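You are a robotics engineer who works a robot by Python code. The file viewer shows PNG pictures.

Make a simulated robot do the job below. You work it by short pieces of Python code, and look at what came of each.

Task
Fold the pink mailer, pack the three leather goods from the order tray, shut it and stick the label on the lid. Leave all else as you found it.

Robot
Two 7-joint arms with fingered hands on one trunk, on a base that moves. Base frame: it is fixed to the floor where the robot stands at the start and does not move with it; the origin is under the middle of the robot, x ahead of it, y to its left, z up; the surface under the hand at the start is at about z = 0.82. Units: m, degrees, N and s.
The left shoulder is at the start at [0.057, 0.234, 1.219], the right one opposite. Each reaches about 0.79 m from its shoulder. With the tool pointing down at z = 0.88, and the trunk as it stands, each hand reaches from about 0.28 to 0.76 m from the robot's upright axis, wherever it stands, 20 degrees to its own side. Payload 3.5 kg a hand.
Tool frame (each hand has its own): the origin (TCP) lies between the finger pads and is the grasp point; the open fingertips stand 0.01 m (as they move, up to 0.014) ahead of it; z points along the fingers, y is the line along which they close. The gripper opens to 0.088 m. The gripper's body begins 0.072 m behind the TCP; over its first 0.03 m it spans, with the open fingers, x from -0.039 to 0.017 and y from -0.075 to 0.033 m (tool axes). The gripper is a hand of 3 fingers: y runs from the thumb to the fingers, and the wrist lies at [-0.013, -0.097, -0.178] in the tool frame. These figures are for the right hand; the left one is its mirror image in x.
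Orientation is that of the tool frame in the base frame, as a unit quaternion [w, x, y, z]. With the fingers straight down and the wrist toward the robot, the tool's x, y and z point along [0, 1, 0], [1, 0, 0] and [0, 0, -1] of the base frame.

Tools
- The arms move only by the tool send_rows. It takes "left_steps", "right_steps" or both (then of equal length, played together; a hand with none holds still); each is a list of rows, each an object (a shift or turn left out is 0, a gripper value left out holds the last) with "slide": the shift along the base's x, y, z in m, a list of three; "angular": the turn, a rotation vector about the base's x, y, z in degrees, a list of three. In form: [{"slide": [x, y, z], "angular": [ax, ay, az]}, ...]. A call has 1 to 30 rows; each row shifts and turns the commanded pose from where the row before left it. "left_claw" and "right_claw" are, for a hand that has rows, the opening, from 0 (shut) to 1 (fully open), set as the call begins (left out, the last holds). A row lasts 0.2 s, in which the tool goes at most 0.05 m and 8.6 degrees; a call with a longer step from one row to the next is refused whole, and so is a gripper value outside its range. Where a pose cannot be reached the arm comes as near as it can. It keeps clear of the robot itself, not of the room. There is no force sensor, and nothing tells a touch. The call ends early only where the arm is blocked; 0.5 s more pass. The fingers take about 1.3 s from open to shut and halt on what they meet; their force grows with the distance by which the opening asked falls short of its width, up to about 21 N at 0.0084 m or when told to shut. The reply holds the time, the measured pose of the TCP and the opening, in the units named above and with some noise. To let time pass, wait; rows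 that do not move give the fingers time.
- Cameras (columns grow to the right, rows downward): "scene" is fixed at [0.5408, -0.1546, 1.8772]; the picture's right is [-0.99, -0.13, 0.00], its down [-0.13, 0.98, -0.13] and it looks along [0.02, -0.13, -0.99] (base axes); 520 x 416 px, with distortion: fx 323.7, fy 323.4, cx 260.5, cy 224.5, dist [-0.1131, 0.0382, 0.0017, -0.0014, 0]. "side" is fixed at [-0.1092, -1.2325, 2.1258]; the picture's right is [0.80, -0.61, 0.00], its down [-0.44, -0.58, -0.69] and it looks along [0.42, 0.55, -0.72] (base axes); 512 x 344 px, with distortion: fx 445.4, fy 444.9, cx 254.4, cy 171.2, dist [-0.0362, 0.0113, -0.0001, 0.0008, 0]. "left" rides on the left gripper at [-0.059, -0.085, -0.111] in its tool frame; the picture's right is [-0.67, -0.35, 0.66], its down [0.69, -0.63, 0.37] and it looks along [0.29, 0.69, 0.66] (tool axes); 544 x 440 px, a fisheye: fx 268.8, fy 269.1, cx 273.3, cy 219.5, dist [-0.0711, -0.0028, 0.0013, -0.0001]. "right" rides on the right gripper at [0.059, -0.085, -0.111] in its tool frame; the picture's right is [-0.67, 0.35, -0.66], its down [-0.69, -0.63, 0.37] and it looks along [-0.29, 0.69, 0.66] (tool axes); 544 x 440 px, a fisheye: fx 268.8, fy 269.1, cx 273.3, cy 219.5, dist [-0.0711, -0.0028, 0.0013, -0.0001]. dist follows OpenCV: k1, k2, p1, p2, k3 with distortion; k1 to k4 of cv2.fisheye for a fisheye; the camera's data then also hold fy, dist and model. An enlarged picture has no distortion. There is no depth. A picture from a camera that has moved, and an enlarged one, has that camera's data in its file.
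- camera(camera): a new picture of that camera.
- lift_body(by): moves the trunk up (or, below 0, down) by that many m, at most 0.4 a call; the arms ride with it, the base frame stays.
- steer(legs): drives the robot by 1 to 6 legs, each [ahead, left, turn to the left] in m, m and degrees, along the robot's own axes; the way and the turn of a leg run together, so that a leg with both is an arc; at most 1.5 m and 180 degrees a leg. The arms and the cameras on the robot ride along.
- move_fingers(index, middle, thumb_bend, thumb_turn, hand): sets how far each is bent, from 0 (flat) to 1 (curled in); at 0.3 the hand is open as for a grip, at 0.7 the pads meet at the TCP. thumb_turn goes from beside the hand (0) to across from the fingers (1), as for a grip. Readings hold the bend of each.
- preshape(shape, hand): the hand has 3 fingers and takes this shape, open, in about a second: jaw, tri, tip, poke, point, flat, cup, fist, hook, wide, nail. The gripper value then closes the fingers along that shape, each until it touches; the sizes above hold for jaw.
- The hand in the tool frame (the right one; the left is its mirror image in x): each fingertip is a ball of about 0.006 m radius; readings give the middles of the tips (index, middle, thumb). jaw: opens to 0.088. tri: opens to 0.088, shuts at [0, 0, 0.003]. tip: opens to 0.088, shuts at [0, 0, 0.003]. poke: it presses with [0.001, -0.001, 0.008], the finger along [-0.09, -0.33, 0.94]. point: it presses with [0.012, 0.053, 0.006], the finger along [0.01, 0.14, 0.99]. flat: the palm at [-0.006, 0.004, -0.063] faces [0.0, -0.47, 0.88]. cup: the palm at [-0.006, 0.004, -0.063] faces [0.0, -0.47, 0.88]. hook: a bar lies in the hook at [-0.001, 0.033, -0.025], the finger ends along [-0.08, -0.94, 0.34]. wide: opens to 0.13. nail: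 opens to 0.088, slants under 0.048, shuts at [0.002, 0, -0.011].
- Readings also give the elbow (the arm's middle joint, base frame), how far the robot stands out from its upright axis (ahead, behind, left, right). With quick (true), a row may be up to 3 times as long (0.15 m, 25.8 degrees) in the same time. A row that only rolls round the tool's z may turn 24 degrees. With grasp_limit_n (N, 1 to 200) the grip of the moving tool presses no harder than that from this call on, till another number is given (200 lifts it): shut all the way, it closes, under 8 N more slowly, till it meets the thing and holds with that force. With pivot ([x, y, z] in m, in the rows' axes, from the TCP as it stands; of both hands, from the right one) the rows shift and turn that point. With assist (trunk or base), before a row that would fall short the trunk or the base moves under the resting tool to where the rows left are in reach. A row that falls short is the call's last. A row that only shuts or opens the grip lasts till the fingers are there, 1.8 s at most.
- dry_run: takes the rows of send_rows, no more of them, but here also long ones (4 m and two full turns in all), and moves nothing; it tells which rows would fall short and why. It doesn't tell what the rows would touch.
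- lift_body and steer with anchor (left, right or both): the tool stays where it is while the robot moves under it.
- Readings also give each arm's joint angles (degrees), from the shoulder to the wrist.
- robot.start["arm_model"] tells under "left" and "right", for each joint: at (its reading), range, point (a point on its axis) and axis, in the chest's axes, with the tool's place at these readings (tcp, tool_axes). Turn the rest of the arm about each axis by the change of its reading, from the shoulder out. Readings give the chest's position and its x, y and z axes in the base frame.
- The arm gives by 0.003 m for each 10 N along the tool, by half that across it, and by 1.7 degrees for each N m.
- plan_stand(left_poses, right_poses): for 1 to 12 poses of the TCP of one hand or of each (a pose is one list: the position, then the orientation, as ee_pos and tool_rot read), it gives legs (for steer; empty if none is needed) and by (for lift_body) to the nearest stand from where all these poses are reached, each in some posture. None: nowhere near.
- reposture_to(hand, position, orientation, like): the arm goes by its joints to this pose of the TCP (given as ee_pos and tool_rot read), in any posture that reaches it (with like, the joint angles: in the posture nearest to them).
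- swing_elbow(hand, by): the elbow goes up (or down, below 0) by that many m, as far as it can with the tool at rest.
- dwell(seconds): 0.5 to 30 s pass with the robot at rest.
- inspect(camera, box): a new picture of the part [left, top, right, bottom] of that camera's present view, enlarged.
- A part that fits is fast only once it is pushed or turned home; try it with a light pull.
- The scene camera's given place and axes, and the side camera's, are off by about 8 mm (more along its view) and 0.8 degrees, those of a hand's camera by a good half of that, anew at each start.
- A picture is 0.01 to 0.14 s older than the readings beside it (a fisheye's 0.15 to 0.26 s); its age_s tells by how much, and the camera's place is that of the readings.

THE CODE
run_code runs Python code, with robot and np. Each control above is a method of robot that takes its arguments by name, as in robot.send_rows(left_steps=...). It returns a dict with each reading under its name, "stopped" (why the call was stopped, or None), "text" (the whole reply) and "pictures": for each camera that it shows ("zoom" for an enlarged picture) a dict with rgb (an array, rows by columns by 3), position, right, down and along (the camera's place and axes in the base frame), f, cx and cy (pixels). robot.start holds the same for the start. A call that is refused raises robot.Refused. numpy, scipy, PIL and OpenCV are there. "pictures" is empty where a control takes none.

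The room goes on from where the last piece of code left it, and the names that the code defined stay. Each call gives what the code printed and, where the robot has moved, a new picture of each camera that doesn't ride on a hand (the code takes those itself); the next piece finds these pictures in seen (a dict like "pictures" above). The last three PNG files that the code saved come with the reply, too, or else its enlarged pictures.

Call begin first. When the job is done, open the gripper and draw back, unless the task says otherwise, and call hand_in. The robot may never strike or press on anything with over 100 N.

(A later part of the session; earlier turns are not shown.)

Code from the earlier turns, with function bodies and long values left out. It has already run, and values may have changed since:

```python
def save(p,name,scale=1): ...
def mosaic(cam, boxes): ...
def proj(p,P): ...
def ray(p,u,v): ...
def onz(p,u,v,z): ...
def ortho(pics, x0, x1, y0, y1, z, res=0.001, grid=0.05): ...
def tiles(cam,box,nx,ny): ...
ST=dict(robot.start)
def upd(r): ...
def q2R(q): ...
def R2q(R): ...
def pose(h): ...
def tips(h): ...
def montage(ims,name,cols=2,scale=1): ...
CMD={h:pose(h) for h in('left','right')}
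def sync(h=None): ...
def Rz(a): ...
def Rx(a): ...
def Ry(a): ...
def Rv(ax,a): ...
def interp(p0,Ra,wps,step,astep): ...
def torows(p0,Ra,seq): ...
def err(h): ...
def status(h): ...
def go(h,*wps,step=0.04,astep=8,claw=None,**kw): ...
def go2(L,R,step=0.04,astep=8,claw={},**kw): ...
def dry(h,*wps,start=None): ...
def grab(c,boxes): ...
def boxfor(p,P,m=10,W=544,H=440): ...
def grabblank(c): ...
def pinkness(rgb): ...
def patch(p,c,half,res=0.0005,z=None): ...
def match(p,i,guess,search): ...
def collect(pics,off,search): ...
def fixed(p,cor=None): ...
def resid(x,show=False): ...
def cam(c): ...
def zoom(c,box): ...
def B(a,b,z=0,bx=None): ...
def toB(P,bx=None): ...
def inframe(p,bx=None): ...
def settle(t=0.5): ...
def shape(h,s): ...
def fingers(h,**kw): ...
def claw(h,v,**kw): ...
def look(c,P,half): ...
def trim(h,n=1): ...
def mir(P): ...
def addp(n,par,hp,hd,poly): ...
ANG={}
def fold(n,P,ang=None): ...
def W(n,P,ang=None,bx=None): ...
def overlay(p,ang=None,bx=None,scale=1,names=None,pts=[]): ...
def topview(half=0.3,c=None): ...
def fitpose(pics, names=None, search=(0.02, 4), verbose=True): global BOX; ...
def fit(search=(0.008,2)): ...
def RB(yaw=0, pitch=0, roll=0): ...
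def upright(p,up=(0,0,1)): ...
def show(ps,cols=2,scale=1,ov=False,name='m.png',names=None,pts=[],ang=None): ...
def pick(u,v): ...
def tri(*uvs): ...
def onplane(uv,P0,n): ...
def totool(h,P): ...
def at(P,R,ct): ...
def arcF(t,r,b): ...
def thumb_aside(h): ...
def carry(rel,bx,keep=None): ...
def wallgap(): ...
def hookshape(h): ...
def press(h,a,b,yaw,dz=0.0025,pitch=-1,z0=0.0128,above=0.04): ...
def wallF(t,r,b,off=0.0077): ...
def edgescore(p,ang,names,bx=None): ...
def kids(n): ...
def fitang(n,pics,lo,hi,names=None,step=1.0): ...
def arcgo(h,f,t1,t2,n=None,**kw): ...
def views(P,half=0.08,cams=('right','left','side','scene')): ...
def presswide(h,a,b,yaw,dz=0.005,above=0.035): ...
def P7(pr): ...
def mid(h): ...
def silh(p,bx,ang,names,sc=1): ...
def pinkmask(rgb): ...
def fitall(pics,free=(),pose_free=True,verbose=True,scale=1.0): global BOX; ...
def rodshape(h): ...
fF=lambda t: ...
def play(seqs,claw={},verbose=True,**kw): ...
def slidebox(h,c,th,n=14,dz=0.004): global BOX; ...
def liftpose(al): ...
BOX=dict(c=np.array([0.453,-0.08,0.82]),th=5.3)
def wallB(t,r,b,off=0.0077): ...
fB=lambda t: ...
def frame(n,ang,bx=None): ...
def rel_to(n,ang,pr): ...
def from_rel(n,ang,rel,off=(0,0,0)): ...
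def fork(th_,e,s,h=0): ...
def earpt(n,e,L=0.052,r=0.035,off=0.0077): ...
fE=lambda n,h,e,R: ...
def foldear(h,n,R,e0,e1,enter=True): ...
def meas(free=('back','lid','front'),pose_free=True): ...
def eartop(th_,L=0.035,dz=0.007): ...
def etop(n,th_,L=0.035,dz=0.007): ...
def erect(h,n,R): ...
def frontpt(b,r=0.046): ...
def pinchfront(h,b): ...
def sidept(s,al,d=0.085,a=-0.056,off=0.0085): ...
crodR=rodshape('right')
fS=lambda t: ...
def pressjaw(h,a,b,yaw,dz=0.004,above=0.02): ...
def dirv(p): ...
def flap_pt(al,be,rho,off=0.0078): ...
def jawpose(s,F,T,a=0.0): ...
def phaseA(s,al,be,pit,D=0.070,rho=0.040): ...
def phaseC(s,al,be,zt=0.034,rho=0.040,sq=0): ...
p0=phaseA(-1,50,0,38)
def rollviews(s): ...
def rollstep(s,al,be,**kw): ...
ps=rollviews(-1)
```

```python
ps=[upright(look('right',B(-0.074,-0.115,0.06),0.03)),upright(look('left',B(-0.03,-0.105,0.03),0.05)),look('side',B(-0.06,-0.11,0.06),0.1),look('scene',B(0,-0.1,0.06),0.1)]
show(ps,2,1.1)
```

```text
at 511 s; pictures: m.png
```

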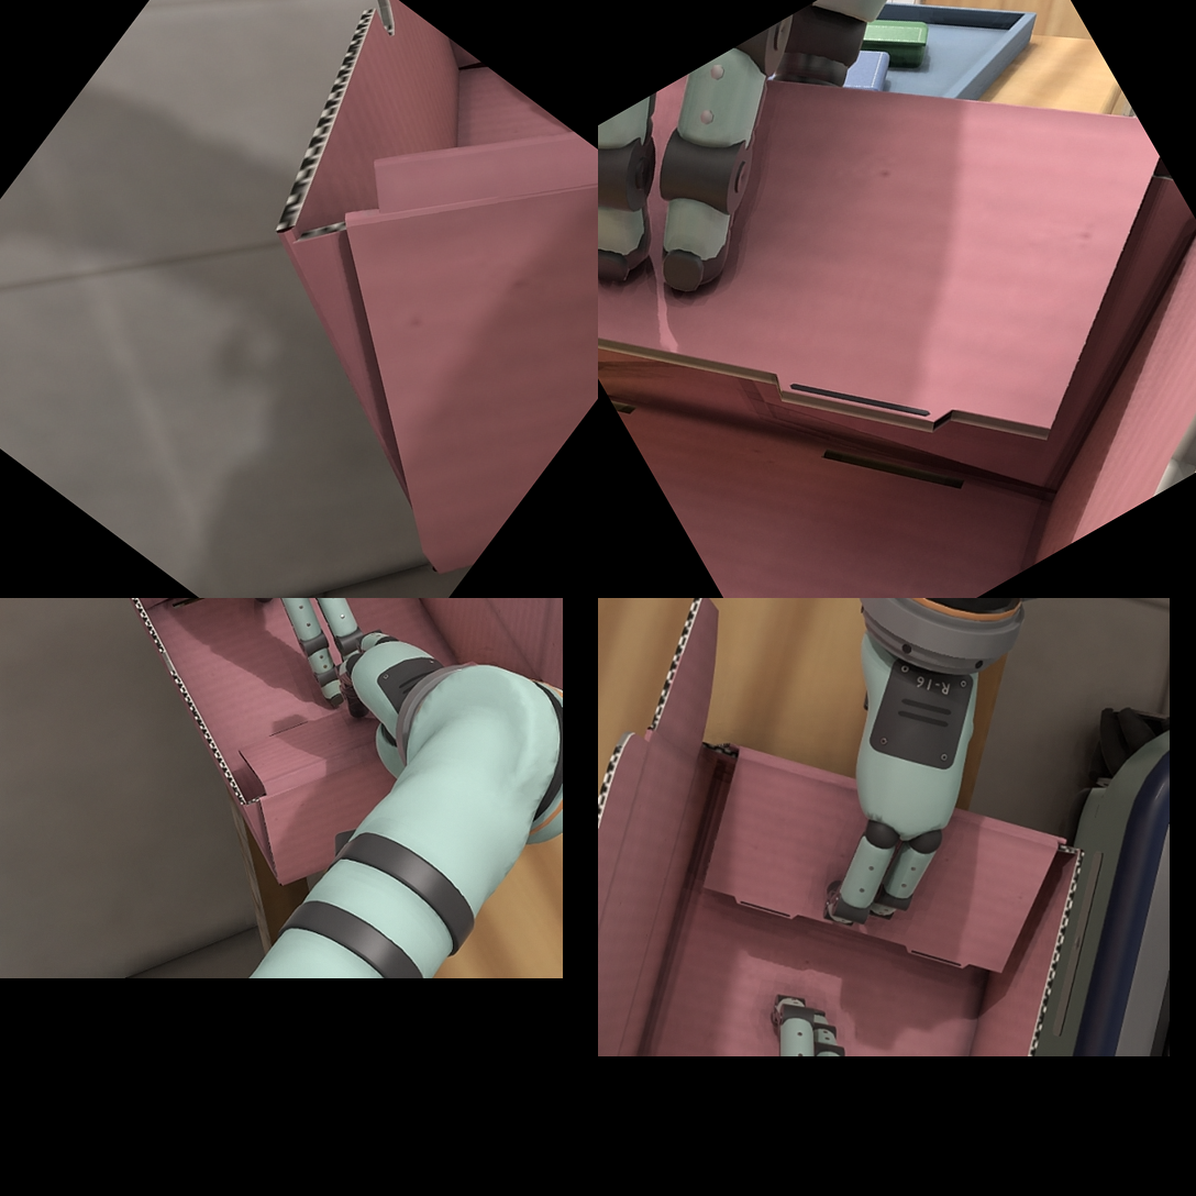

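```python
pr,c_=phaseC(-1,86,110); go('right',pr,claw=0.6,step=0.006,astep=4,verbose=False)
rollstep(-1,86,90); 
pr,c_=phaseC(-1,86,76); go('right',pr,claw=c_,step=0.006,astep=4); print(c_,toB(tips('right'))); settle()
ps=[upright(look('left',B(0.02,-0.11,0.035),0.06)),upright(look('right',B(-0.074,-0.115,0.06),0.035)),look('scene',B(0.02,-0.1,0.06),0.1)]
show(ps,3,0.85)
```

```text
90 claw 0.65 w 0.0575 err [ 1.4  2.3 -2. ] [[-0.0747, 0.0804], [-0.1252, 0.0326]]
right pos [ 0.3647 -0.1724  0.8868] err mm [0.8 0.8 0.6] deg [-0.6 -0.4  0. ] w 0.0638 bend [0.43, 0.43, 0.4, 0.99] q [38.9, 13.7, -12.6, 57.5, 137.9, -90.4, -66.7]
0.7061340899557829 [[-0.00538529 -0.08039737  0.09252931]
 [ 0.00901308 -0.07991267  0.09277799]
 [ 0.00168317 -0.12612566  0.03414292]]
at 519 s; pictures: scene, side, m.png
```

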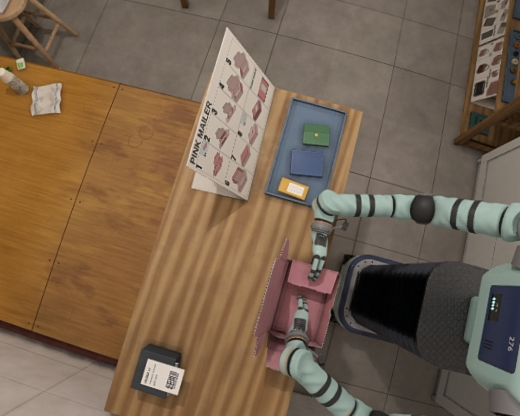

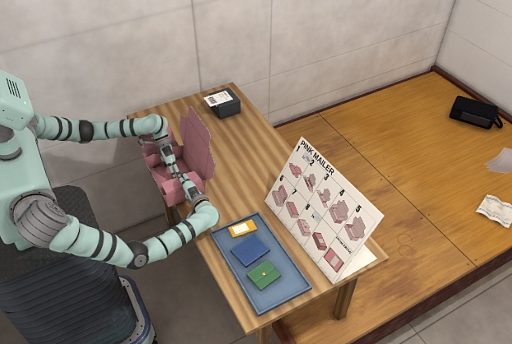

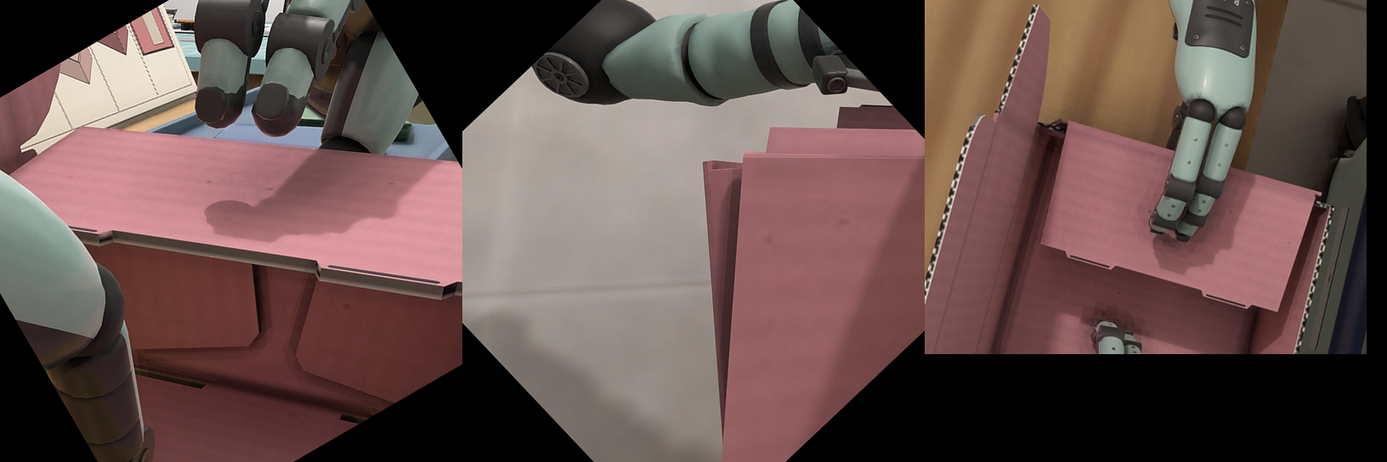

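```python
def flap_pt(al,be,rho,off=0.0078):
    g=max(15,be-92); H1=np.array([0.1155,0.001])+0.068*dirv(al); H2=H1+0.0065*dirv(al+g)
    return H2+rho*dirv(al+be)+off*dirv(al+be-90)
def rollstep(s,al,be,fixthumb=True,**kw):
    h='right' if s<0 else 'left'; pr,c_=phaseC(s,al,be,**kw); go(h,pr,claw=c_,step=0.006,astep=4,verbose=False)
    zt=kw.get('zt',0.034); want=0.1155+zt*np.cos(np.radians(al))+0.0075
    if fixthumb:
        d=want-s*toB(tips(h))[2,1]
        if abs(d)>0.0007: go(h,(CMD[h][0]+Rz(BOX['th'])@[0,s*np.clip(d,-.004,.004),0],None),verbose=False)
    print(be,'asked w',round(c_*0.088,4),'w',ST[h+'_gripper_width'],'err',err(h)[0].round(1),np.round(toB(tips(h))[[0,2],1:],4).tolist())
def rv2(s):
    h='right' if s<0 else 'left'; o='left' if s<0 else 'right'
    return [upright(look(o,B(0.0,s*0.10,0.04),0.075)),upright(look(h,B(-0.074,s*0.115,0.06),0.035)),look('scene',B(0.0,s*0.1,0.06),0.1)]
rollstep(-1,89.5,95); rollstep(-1,89.5,108); rollstep(-1,89.5,118); ps=rv2(-1)
rollstep(-1,89.5,128); show(ps+rv2(-1),3,0.85)
```

```text
95 asked w 0.0545 w 0.0561 err [ 0.8  0.2 -1.1] [[-0.072, 0.0772], [-0.1247, 0.0335]]
108 asked w 0.0488 w 0.0478 err [-1.  -0.2 -2.7] [[-0.0742, 0.0672], [-0.1252, 0.0328]]
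118 asked w 0.0444 w 0.0437 err [ 0.1  0.8 -0.4] [[-0.0746, 0.0627], [-0.1235, 0.0336]]
128 asked w 0.0397 w 0.0409 err [0.6 1.5 0.3] [[-0.0752, 0.0561], [-0.124, 0.0344]]
at 529 s; pictures: scene, side, m.png
```

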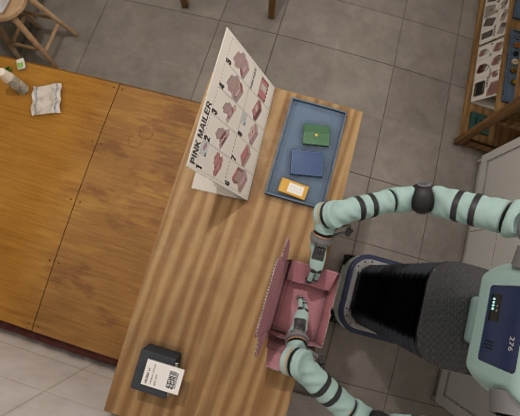

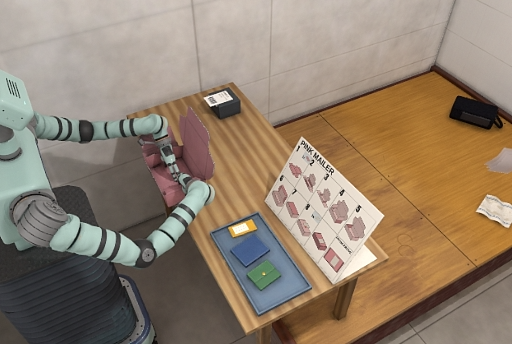

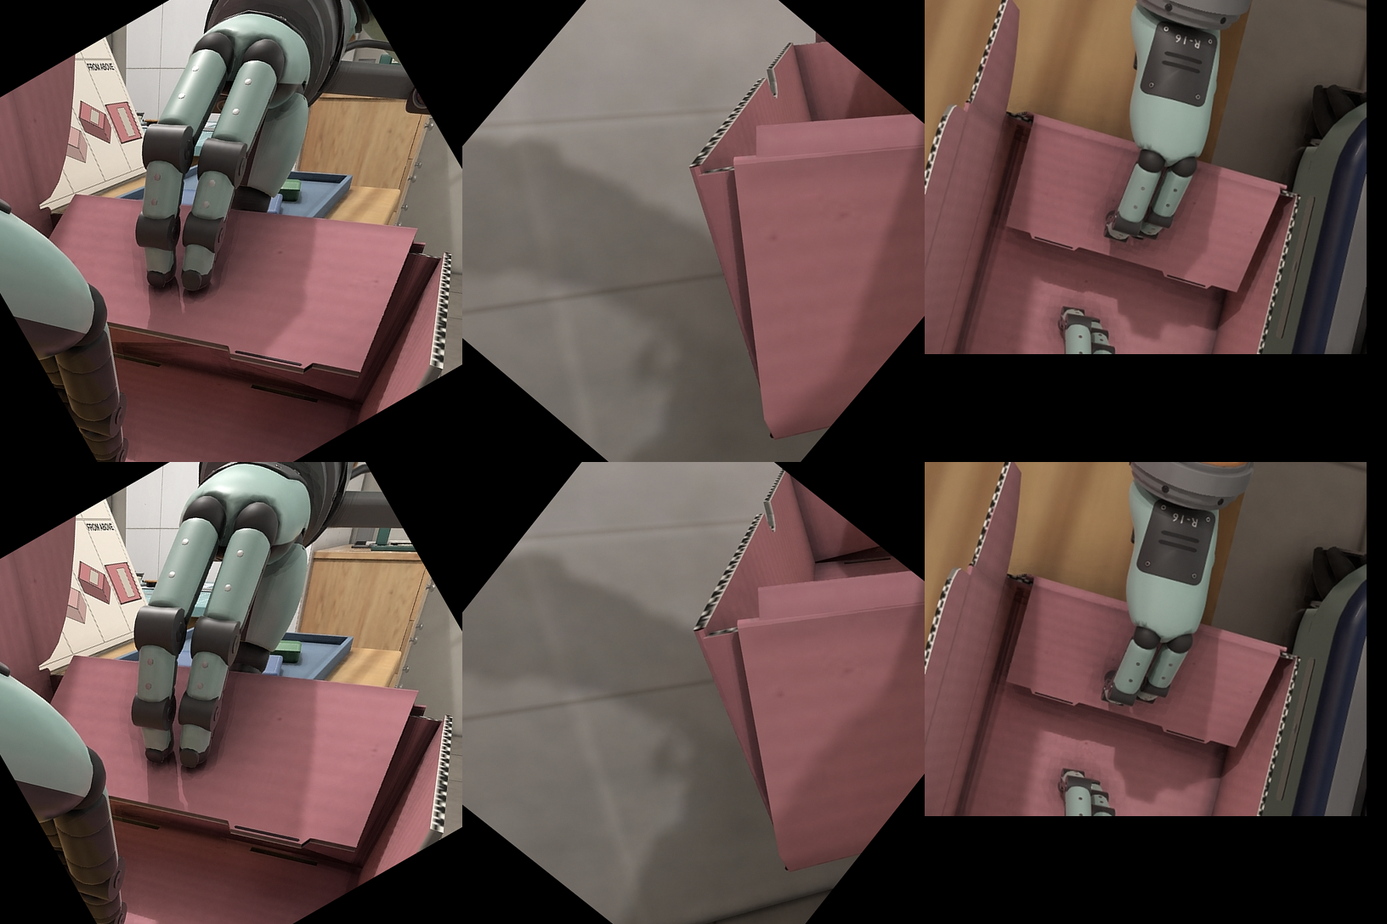

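```python
rollstep(-1,89.5,138); ps=rv2(-1); rollstep(-1,89.5,148); show(ps+rv2(-1),3,0.85); print(ST['right_bend'],ST['right_fingertips'])
```

```text
138 asked w 0.0346 w 0.0402 err [2.1 1.1 2.6] [[-0.0749, 0.0528], [-0.1241, 0.0384]]
148 asked w 0.0292 w 0.0401 err [2.3 2.9 5.4] [[-0.0751, 0.0519], [-0.124, 0.0408]]
[0.53, 0.51, 0.52, 1.0] [[0.0042, 0.0249, 0.001], [-0.0092, 0.0267, 0.0036], [-0.0004, -0.0252, 0.0019]]
at 536 s; pictures: scene, side, m.png
```

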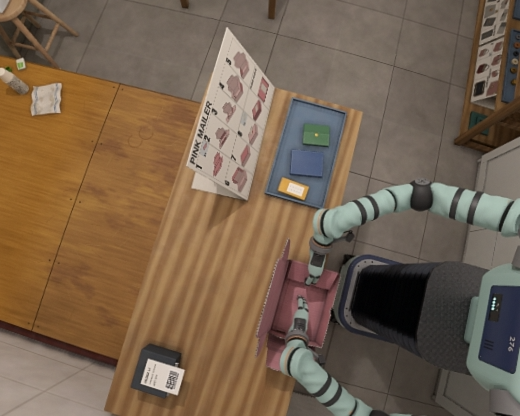

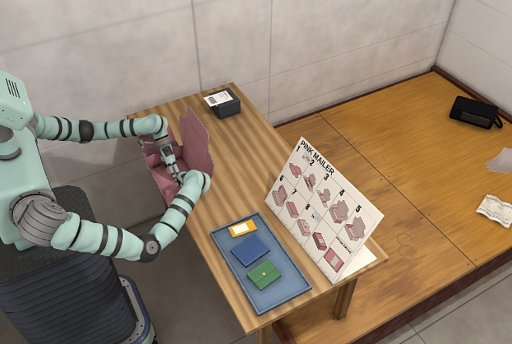

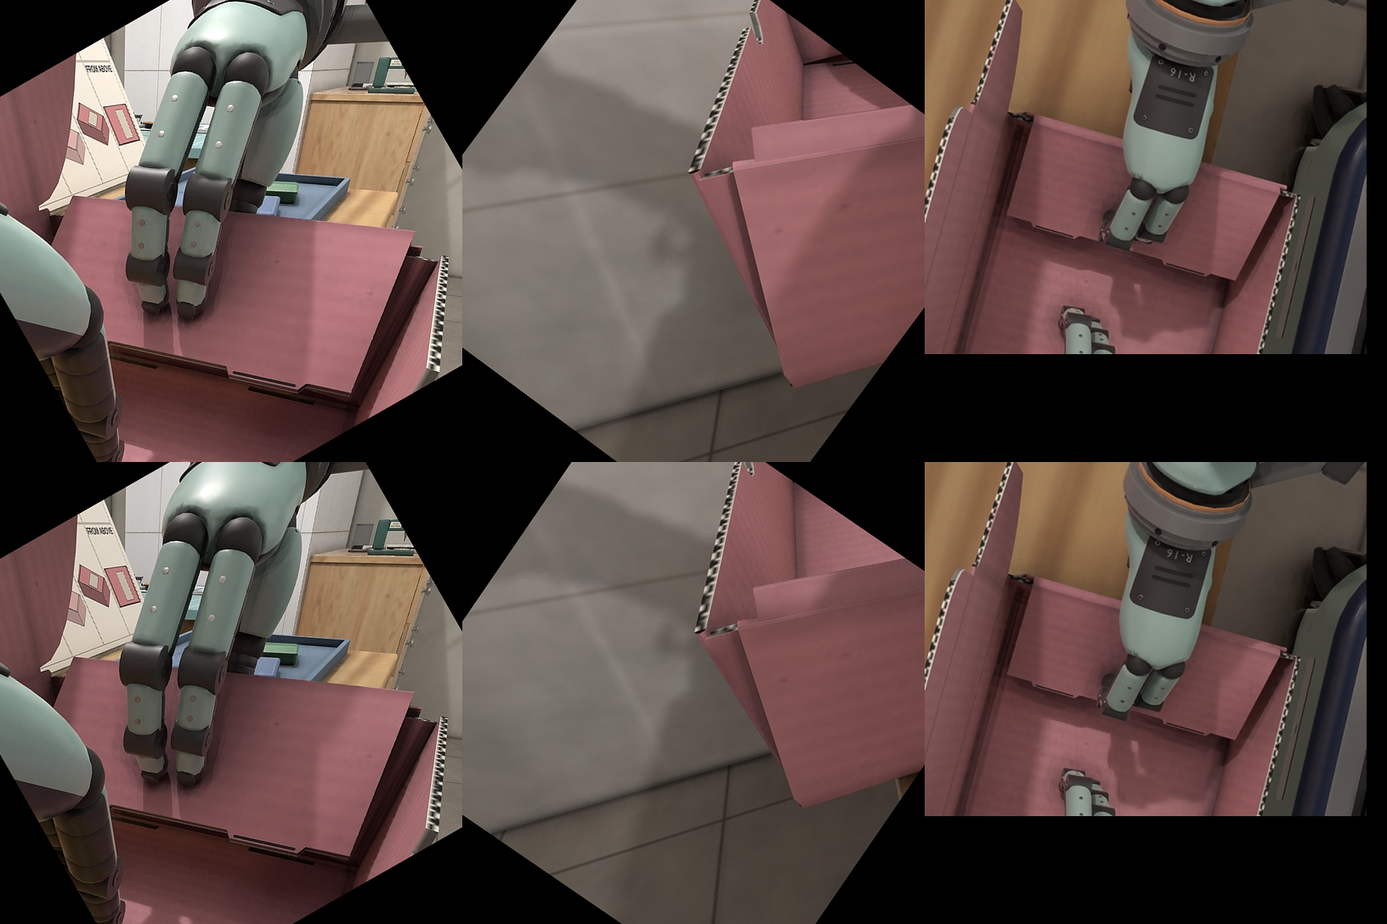

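```python
go('right',(CMD['right'][0]+[0,0,0.004],None),verbose=False); status('right')
ANG.update(sideR=89,spineR=45,innerR=87); meas(('back','front'),pose_free=False)
go('left',(CMD['left'][0]+[0,0,0.12],None),verbose=False)
tg=(B(-0.125,-0.03,0.16),RB(-5,35)); print(dry('left',(B(-0.08,0.02,0.16),RB(-40,15)),tg))
```

```text
right pos [ 0.3664 -0.1682  0.8677] err mm [2.  2.1 1.3] deg [ 0.4 -0.1 -0.2] w 0.0395 bend [0.52, 0.51, 0.52, 1.0] q [48.8, 22.5, -33.2, 73.5, 105.0, -82.4, -33.9]
box [ 0.3804 -0.0686] -8.9 {'back': np.float64(79.0), 'front': np.float64(84.0)}
every row is in reach
left fingertips at the last pose, as now bent (base frame): [[0.289, -0.093, 1.008], [0.293, -0.08, 1.008], [0.211, -0.068, 0.951]]
at 543 s; pictures: scene, side, 1126_zoom.png, 1128_zoom.png
```

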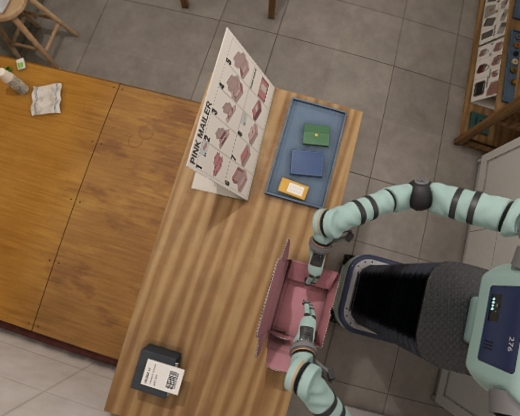

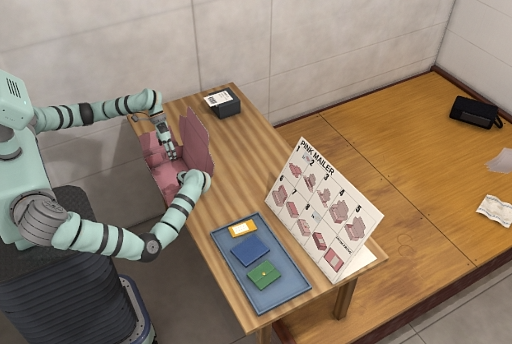

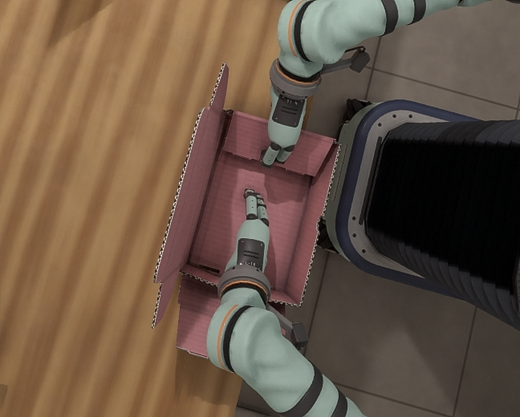

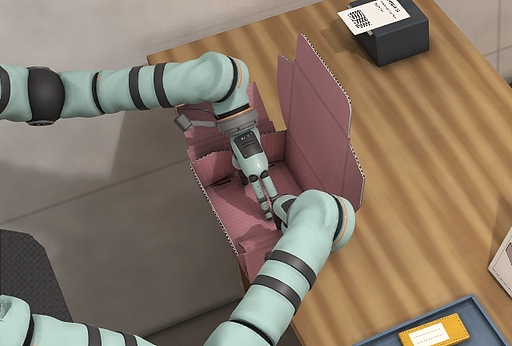

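```python
go('left',(B(-0.08,0.02,0.16),RB(-40,15)),(B(-0.13,-0.035,0.13),RB(-10,35))); print(wallgap())
p=cam('left'); print(toB(p['position']))
ps=[upright(look('left',B(-0.072,-0.108,0.062),0.025)),upright(look('left',B(-0.05,-0.09,0.05),0.07))]; show(ps,2,1.25)
```

```text
left pos [ 0.2446 -0.0812  0.9517] err mm [-1.9  1.8  1.7] deg [-0.2  0.   0.2] w 0.0862 bend [0.31, 0.3, 0.3, 0.97] q [6.1, 15.9, -46.8, 139.0, -10.1, -83.8, 63.2]
0.273
[-0.27003831 -0.06756838  0.17600205]
at 546 s; pictures: scene, side, m.png
```

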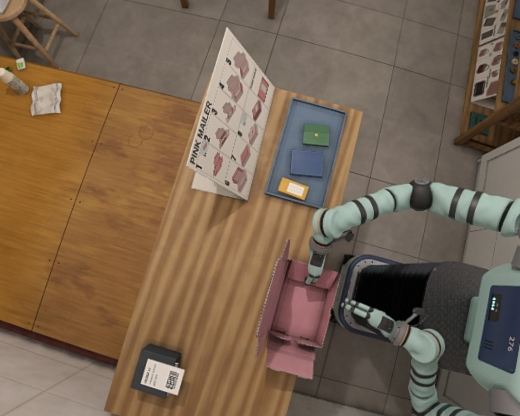

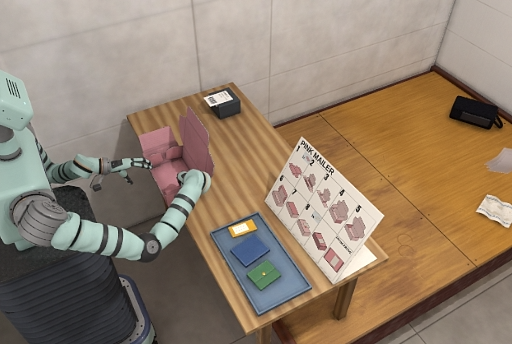

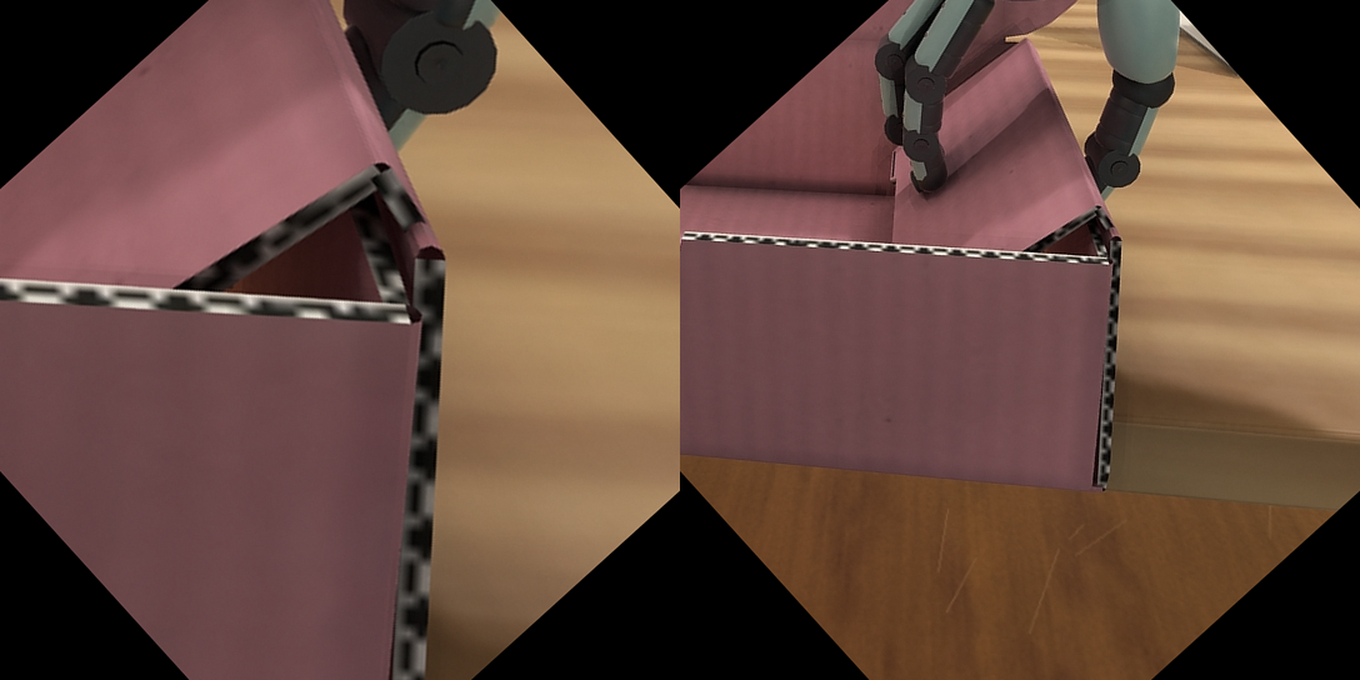

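```python
go('left',(B(-0.10,0.02,0.17),RB(-40,15)),verbose=False); crodL=rodshape('left')
RP=RB(-75,-15)
def fp(be,rho=0.052,a=-0.042,s=-1,al=90,off=0.0078): q=flap_pt(al,be,rho,off); return B(a,s*q[0],q[1])
go('left',at(fp(125,off=0.05),RP,crodL),at(fp(125,off=0.02),RP,crodL),verbose=False); trim('left')
for be in(120,126,132,138,144):
    go('left',at(fp(be),RP,crodL),step=0.004,verbose=False); print(be,'Lerr',err('left')[0].round(1),'tip',np.round(toB(tips('left')[0]),4),'want',np.round(toB(fp(be)),4),'Rw',ST['right_gripper_width'])
show([upright(look('left',B(-0.03,-0.085,0.045),0.06)),upright(look('right',B(-0.074,-0.115,0.06),0.035)),look('scene',B(0.0,-0.09,0.06),0.1)],3,0.85)
```

```text
left [0.0, 1.0, 0.99, 0.87] [[-0.0101, 0.0807, -0.0212], [0.0075, -0.0053, -0.0482], [-0.0153, 0.0262, -0.0233]]
120 Lerr [-1.2  1.6  2.3] tip [-0.0429 -0.0621  0.0573] want [-0.042  -0.0635  0.0555] Rw 0.0383
126 Lerr [-1.5  0.5  1.6] tip [-0.0429 -0.0649  0.0512] want [-0.042  -0.0652  0.0501] Rw 0.0387
132 Lerr [-2.   1.2  1.9] tip [-0.0436 -0.0665  0.0464] want [-0.042  -0.0675  0.045 ] Rw 0.0389
138 Lerr [-0.8  1.2  1.9] tip [-0.0422 -0.0712  0.0428] want [-0.042  -0.0702  0.0401] Rw 0.0379
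144 Lerr [ 0.2 -0.2  7. ] tip [-0.0408 -0.0746  0.0432] want [-0.042  -0.0735  0.0355] Rw 0.0361
at 558 s; pictures: scene, side, m.png
```

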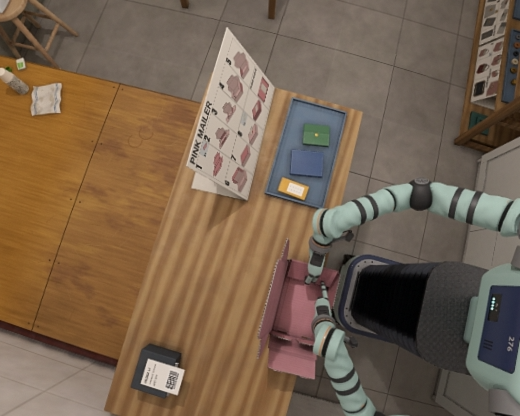

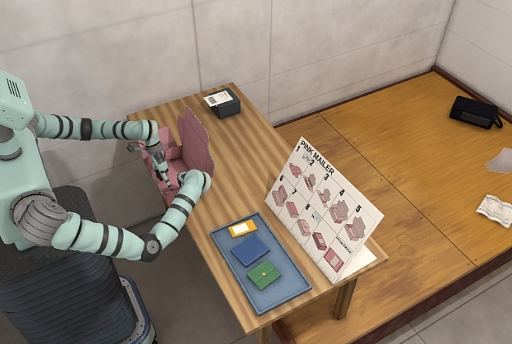

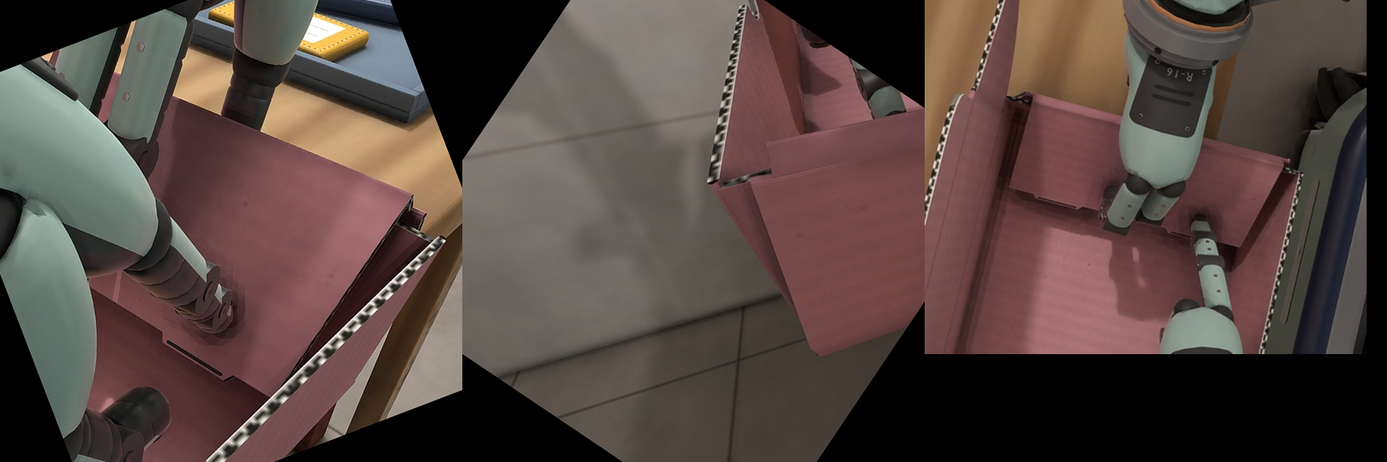

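```python
go('left',at(fp(130,off=0.03),RP,crodL),at(fp(125,a=-0.02,off=0.06),RP,crodL),verbose=False)
meas(('back','front'))
RP=RB(-80,-15)
go('left',at(fp(130,a=0.04,off=0.05),RP,crodL),at(fp(130,a=0.04,off=0.02),RP,crodL),verbose=False); trim('left')
for be in(132,138,143,148,153):
    P=fp(be,a=0.04); go('left',at(P,RP,crodL),step=0.004,verbose=False); print(be,'Lerr',err('left')[0].round(1),'tip',np.round(toB(tips('left')[0]),4),'want',np.round(toB(P),4),'Rw',ST['right_gripper_width'],'Rerr',err('right')[0].round(1),toB(tips('right'))[2].round(4))
    if np.linalg.norm(tips('left')[0]-P)>0.007: break
show([upright(look('left',B(0.0,-0.085,0.045),0.08)),upright(look('right',B(-0.074,-0.115,0.06),0.035)),look('scene',B(0.0,-0.09,0.06),0.1)],3,0.85)
```

```text
box [ 0.3802 -0.0664] -7.9 {'back': np.float64(79.4), 'front': np.float64(83.9)}
132 Lerr [ 2.  -0.3 -1.9] tip [ 0.0418 -0.0681  0.0428] want [ 0.04   -0.0675  0.045 ] Rw 0.0331 Rerr [1.3 0.5 0.5] [-0.0003 -0.1259  0.0402]
138 Lerr [ 2.4  1.3 -2.2] tip [ 0.0418 -0.0693  0.038 ] want [ 0.04   -0.0702  0.0401] Rw 0.0328 Rerr [1.  0.4 0.2] [ 0.0008 -0.1273  0.041 ]
143 Lerr [1.5 0.5 1.4] tip [ 0.0411 -0.0702  0.0383] want [ 0.04   -0.0729  0.0363] Rw 0.0326 Rerr [1.2 1.1 0.6] [ 0.0009 -0.1266  0.0414]
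148 Lerr [2.8 1.7 0.4] tip [ 0.044  -0.0766  0.0376] want [ 0.04   -0.0759  0.0327] Rw 0.0325 Rerr [ 1.1 -0.6 -0.4] [-0.0009 -0.128   0.0397]
153 Lerr [3.9 2.4 1. ] tip [ 0.0442 -0.0772  0.0341] want [ 0.04   -0.0793  0.0294] Rw 0.0333 Rerr [ 0.6 -0.4 -0.9] [-0.0014 -0.1279  0.0392]
at 566 s; pictures: scene, side, m.png
```

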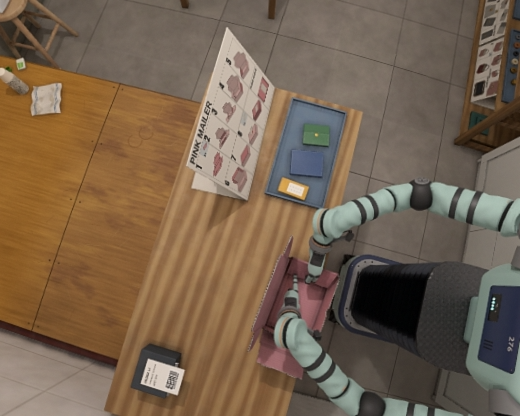

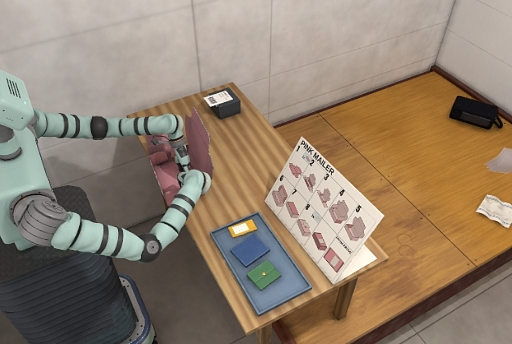

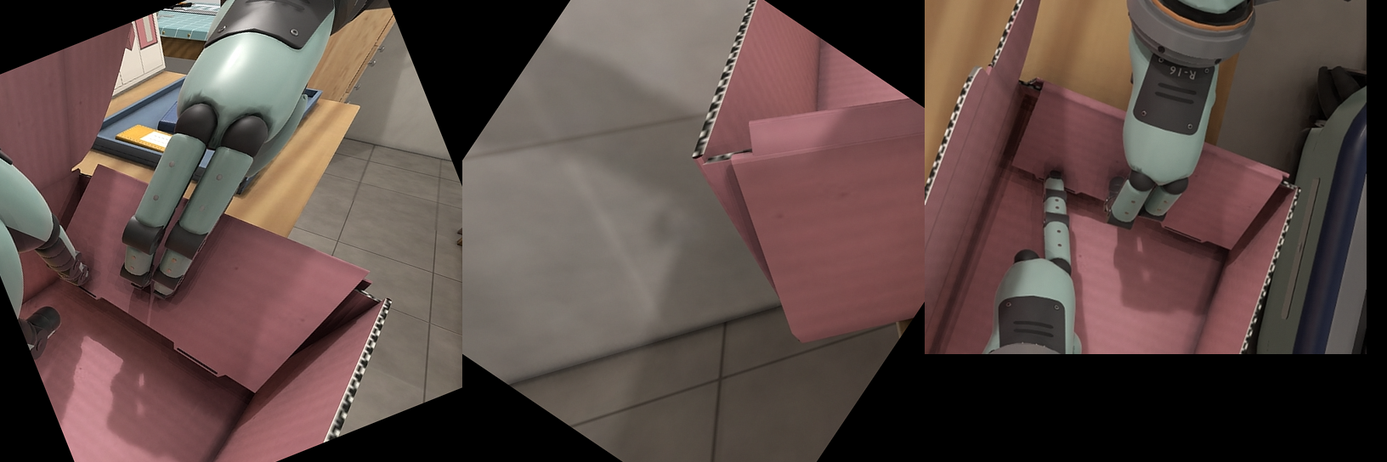

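```python
go('left',at(fp(130,a=0.035,off=0.03),RP,crodL),at(fp(125,a=0.0,off=0.09),RP,crodL),verbose=False)
BOX['th']-=4; meas(('back','front'))
print(toB(tips('right')).round(4))
for i in range(4):
    claw('right',0.0,verbose=False,grasp_limit_n=200); settle(1); print(ST['right_gripper_width'],ST['right_bend'],err('right')[0].round(1))
show([upright(look('left',B(0.0,-0.085,0.045),0.08)),upright(look('right',B(-0.074,-0.115,0.06),0.035)),look('scene',B(0.0,-0.09,0.06),0.1)],3,0.85)
```

```text
box [ 0.3903 -0.0662] -12.6 {'back': np.float64(80.3), 'front': np.float64(83.3)}
[[-0.0084 -0.0844  0.0452]
 [ 0.0049 -0.0844  0.0461]
 [-0.0005 -0.1248  0.0391]]
0.0269 [0.58, 0.57, 0.6, 1.0] [ 0.5  1.6 -0.6]
0.0269 [0.58, 0.57, 0.6, 1.0] [ 0.5  1.6 -0.6]
0.0266 [0.58, 0.58, 0.6, 1.0] [ 0.4  1.7 -0.6]
0.0266 [0.58, 0.58, 0.6, 1.0] [ 0.4  1.7 -0.6]
at 573 s; pictures: scene, side, m.png
```

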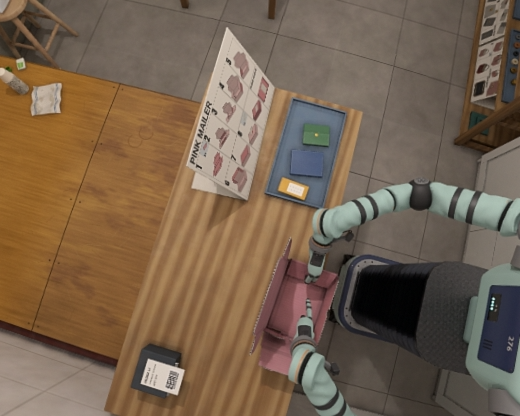

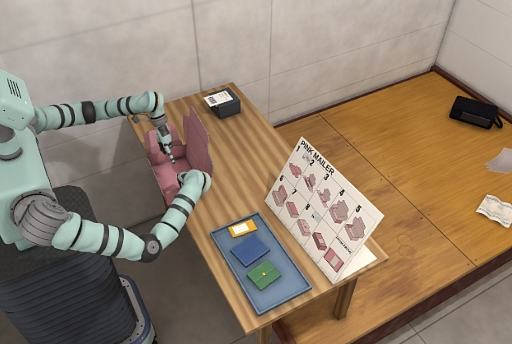

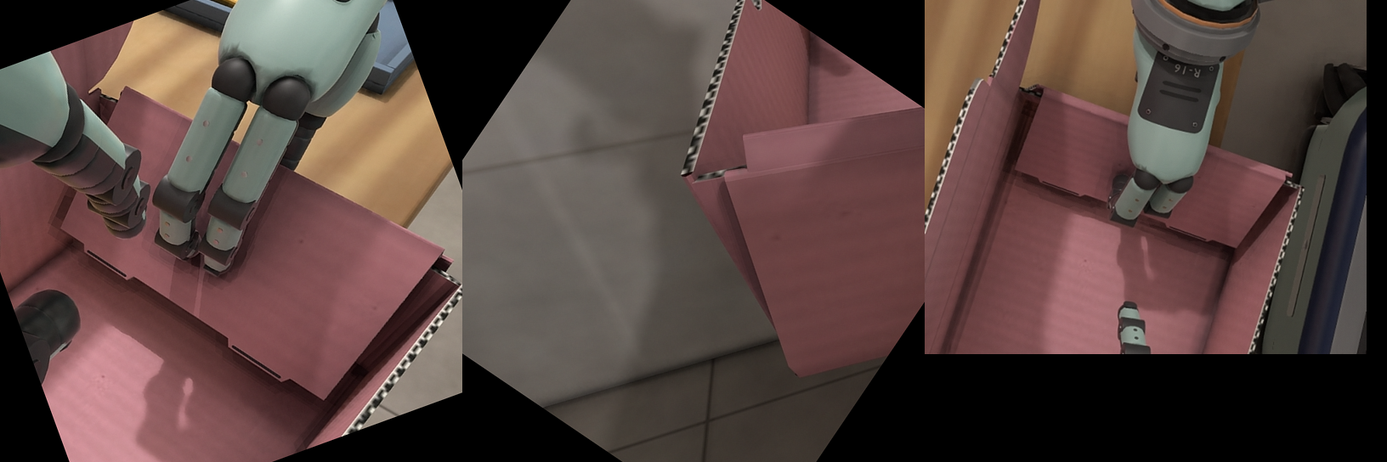

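```python
go('left',(B(-0.06,0.03,0.16),RB(-40,10)),(B(-0.12,-0.07,0.135),RB(-8,35)),verbose=False); print(wallgap())
p=cam('left'); print(toB(p['position']))
ps=[upright(look('left',B(-0.072,-0.108,0.062),0.025)),upright(look('left',B(-0.05,-0.09,0.045),0.07))]; show(ps,2,1.25)
```

```text
0.298
[-0.2566547  -0.10826113  0.17559223]
at 576 s; pictures: scene, side, m.png
```

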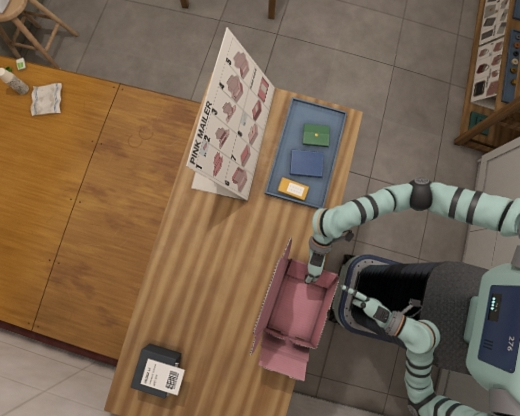

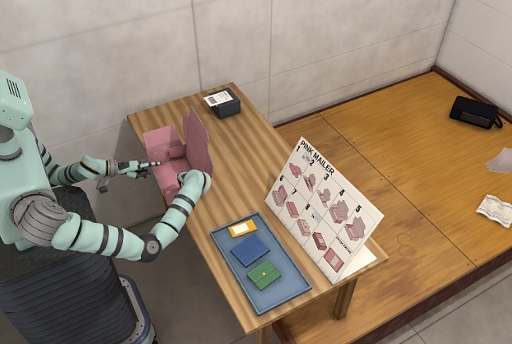

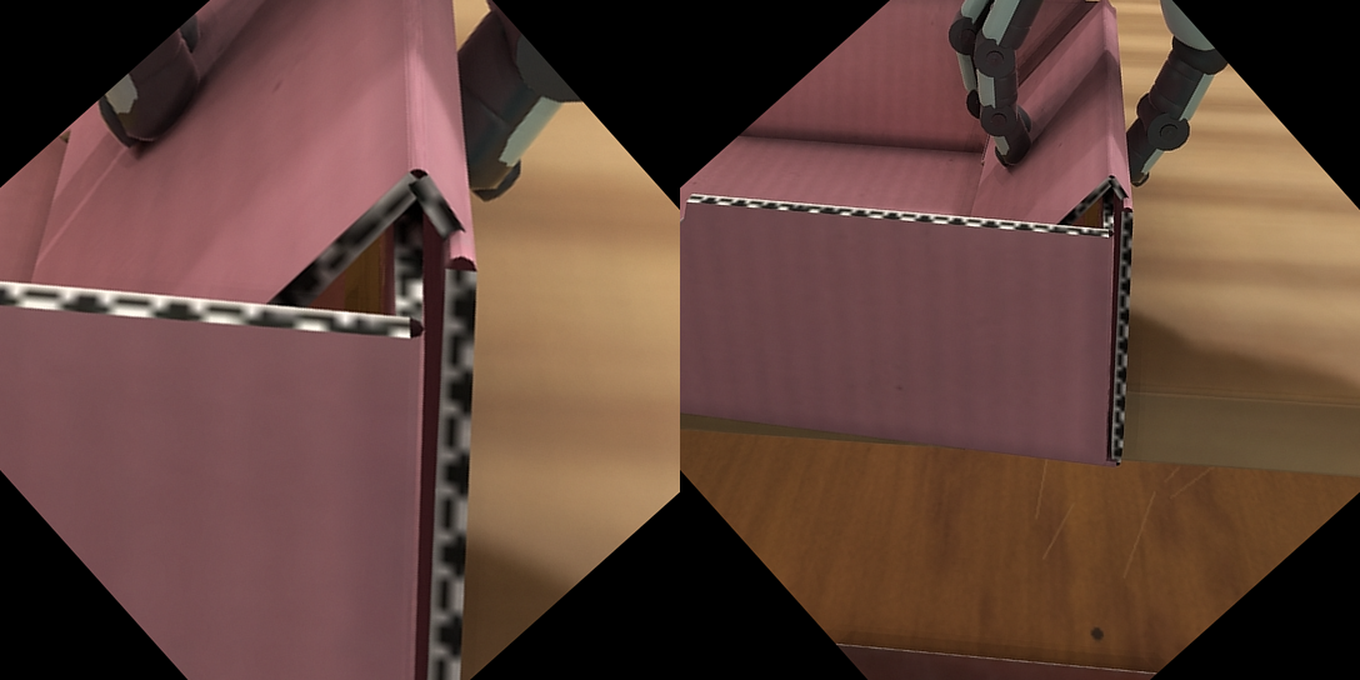

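```python
claw('right',0.52,verbose=False); settle(); print(ST['right_gripper_width'])
go('left',(B(-0.06,0.05,0.17),RB(-50,10)),(B(0.0,0.114,0.15),RB(-80,0)),verbose=False); shape('left','jaw'); settle(); claw('left',0.0,verbose=False)
ANG.update(spineR=33,innerR=90); ps=meas(('back','front','sideL'))
pl=upright(look('left',B(0,0.112,0.04),0.09)); tv=look('scene',B(0,0.112,0.04),0.13); fitang('earFL',[pl,tv],75,100); fitang('earBL',[pl,tv],75,100)
show([pl,tv],ov=True,names=['earFL','earBL','base','sideL'])
```

```text
0.0466
box [ 0.389 -0.072] -12.1 {'back': np.float64(80.6), 'front': np.float64(82.8), 'sideL': np.float64(53.3)}
earFL 85.0 peak/median 1.64
earBL 85.0 peak/median 1.82
at 587 s; pictures: scene, side, m.png
```

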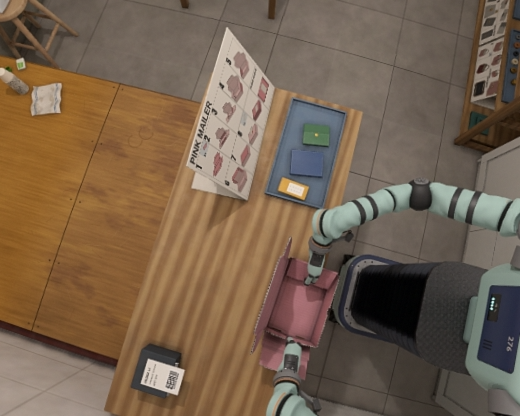

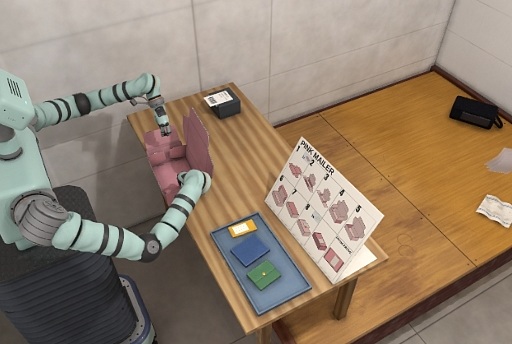

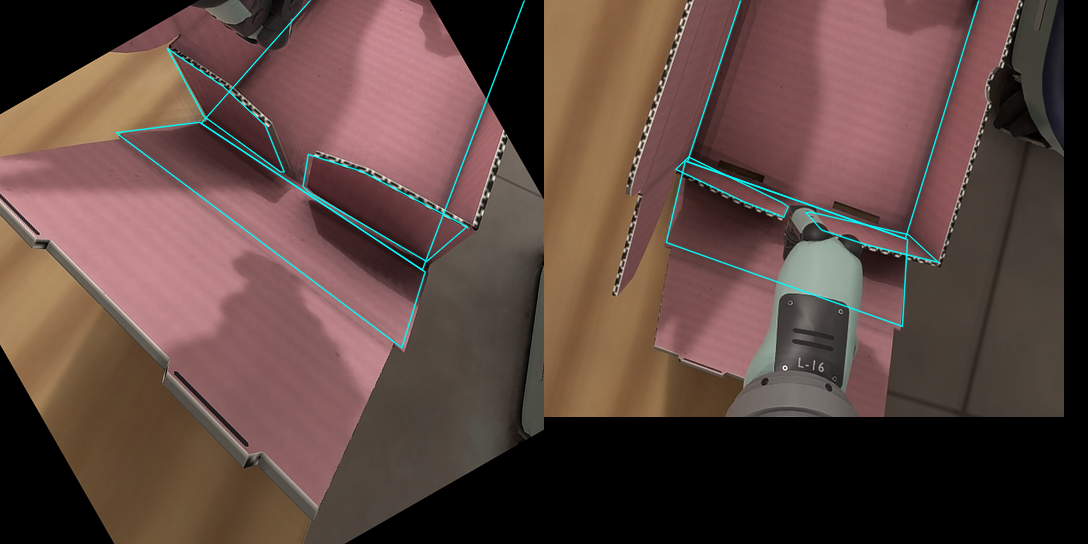

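```python
def erect2(h,n,tmax=93,release=True):
    s=1 if n[-1]=='L' else -1; w='back' if n[3]=='B' else 'front'; t0=ANG[w]
    R=RB(-s*78,0,s*15 if w=='back' else 0); c=np.array([0,0,0.003])
    f=lambda t,dz: at(etop(n,t,L=0.034,dz=dz),R,c)
    go(h,f(t0,0.04),f(t0,0.012),verbose=False); trim(h)
    go(h,*[f(t,0.002) for t in np.linspace(t0,tmax,4)],step=0.005,verbose=False); print(n,err(h)[0].round(1))
    if release: go(h,f(85,0.035),verbose=False)
erect2('left','earBL',release=False); ANG['back']=89; ps=meas(('back','front'))
go('left',(CMD['left'][0]+[0,0,0.035],None),verbose=False)
erect2('left','earFL',release=False); ANG['front']=89; meas(('back','front'))
go('left',(CMD['left'][0]+[0,0,0.05],None),verbose=False); ps=meas(('back','front')); show(ps,ov=True)
```

```text
earBL [-1.   0.6  2.9]
box [ 0.3887 -0.0744] -11.8 {'back': np.float64(91.5), 'front': np.float64(82.8)}
earFL [-2.3 -1.4  1.2]
box [ 0.3886 -0.0738] -11.9 {'back': np.float64(85.9), 'front': np.float64(92.5)}
box [ 0.3889 -0.0722] -11.9 {'back': np.float64(85.7), 'front': np.float64(88.1)}
at 596 s; pictures: scene, side, m.png
```

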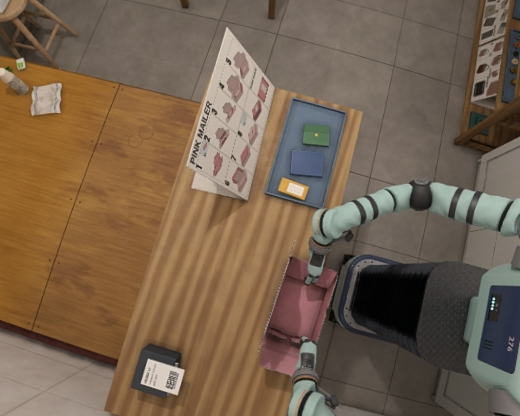

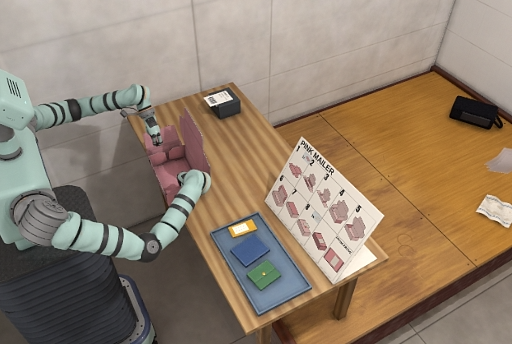

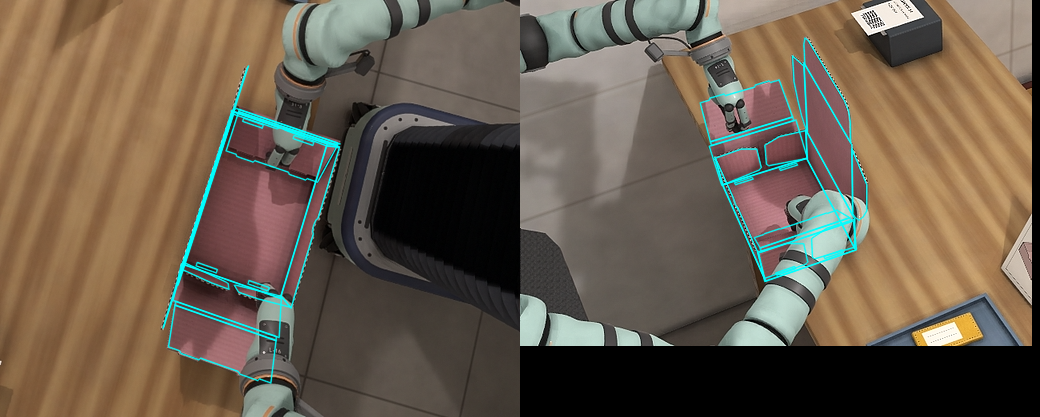

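```python
erect2('left','earBL',tmax=95,release=False); ANG['back']=91; meas(('back','front')); print(toB(tips('right')).round(4))
def flap_pt(al,be,rho,off=0.0078):
    g=max(30,be-92); H1=np.array([0.1155,0.001])+0.068*dirv(al); H2=H1+0.0065*dirv(al+g)
    return H2+rho*dirv(al+be)+off*dirv(al+be-90)
for be in(125,136,146,156):
    rollstep(-1,89,be,zt=0.032,rho=0.042)
show([upright(look('left',B(0.0,-0.1,0.035),0.08)),upright(look('right',B(-0.074,-0.115,0.06),0.035)),look('scene',B(0.0,-0.09,0.06),0.1)],3,0.85)
```

```text
earBL [-2.1 -1.1  3.5]
box [ 0.3894 -0.072 ] -11.8 {'back': np.float64(91.6), 'front': np.float64(87.5)}
[[-0.0092 -0.073   0.0477]
 [ 0.0047 -0.0715  0.0472]
 [-0.0018 -0.1278  0.0378]]
125 asked w 0.043 w 0.045 err [ 1.6 -1.2 -0.6] [[-0.0738, 0.0573], [-0.126, 0.0323]]
136 asked w 0.0372 w 0.0359 err [ 1.   0.1 -0.3] [[-0.0781, 0.0498], [-0.1239, 0.0332]]
146 asked w 0.0314 w 0.0353 err [-0.1  1.7  2.3] [[-0.0771, 0.0468], [-0.1243, 0.0352]]
156 asked w 0.0254 w 0.0326 err [2.1 4.7 4.2] [[-0.0799, 0.0427], [-0.1221, 0.0378]]
at 605 s; pictures: scene, side, m.png
```

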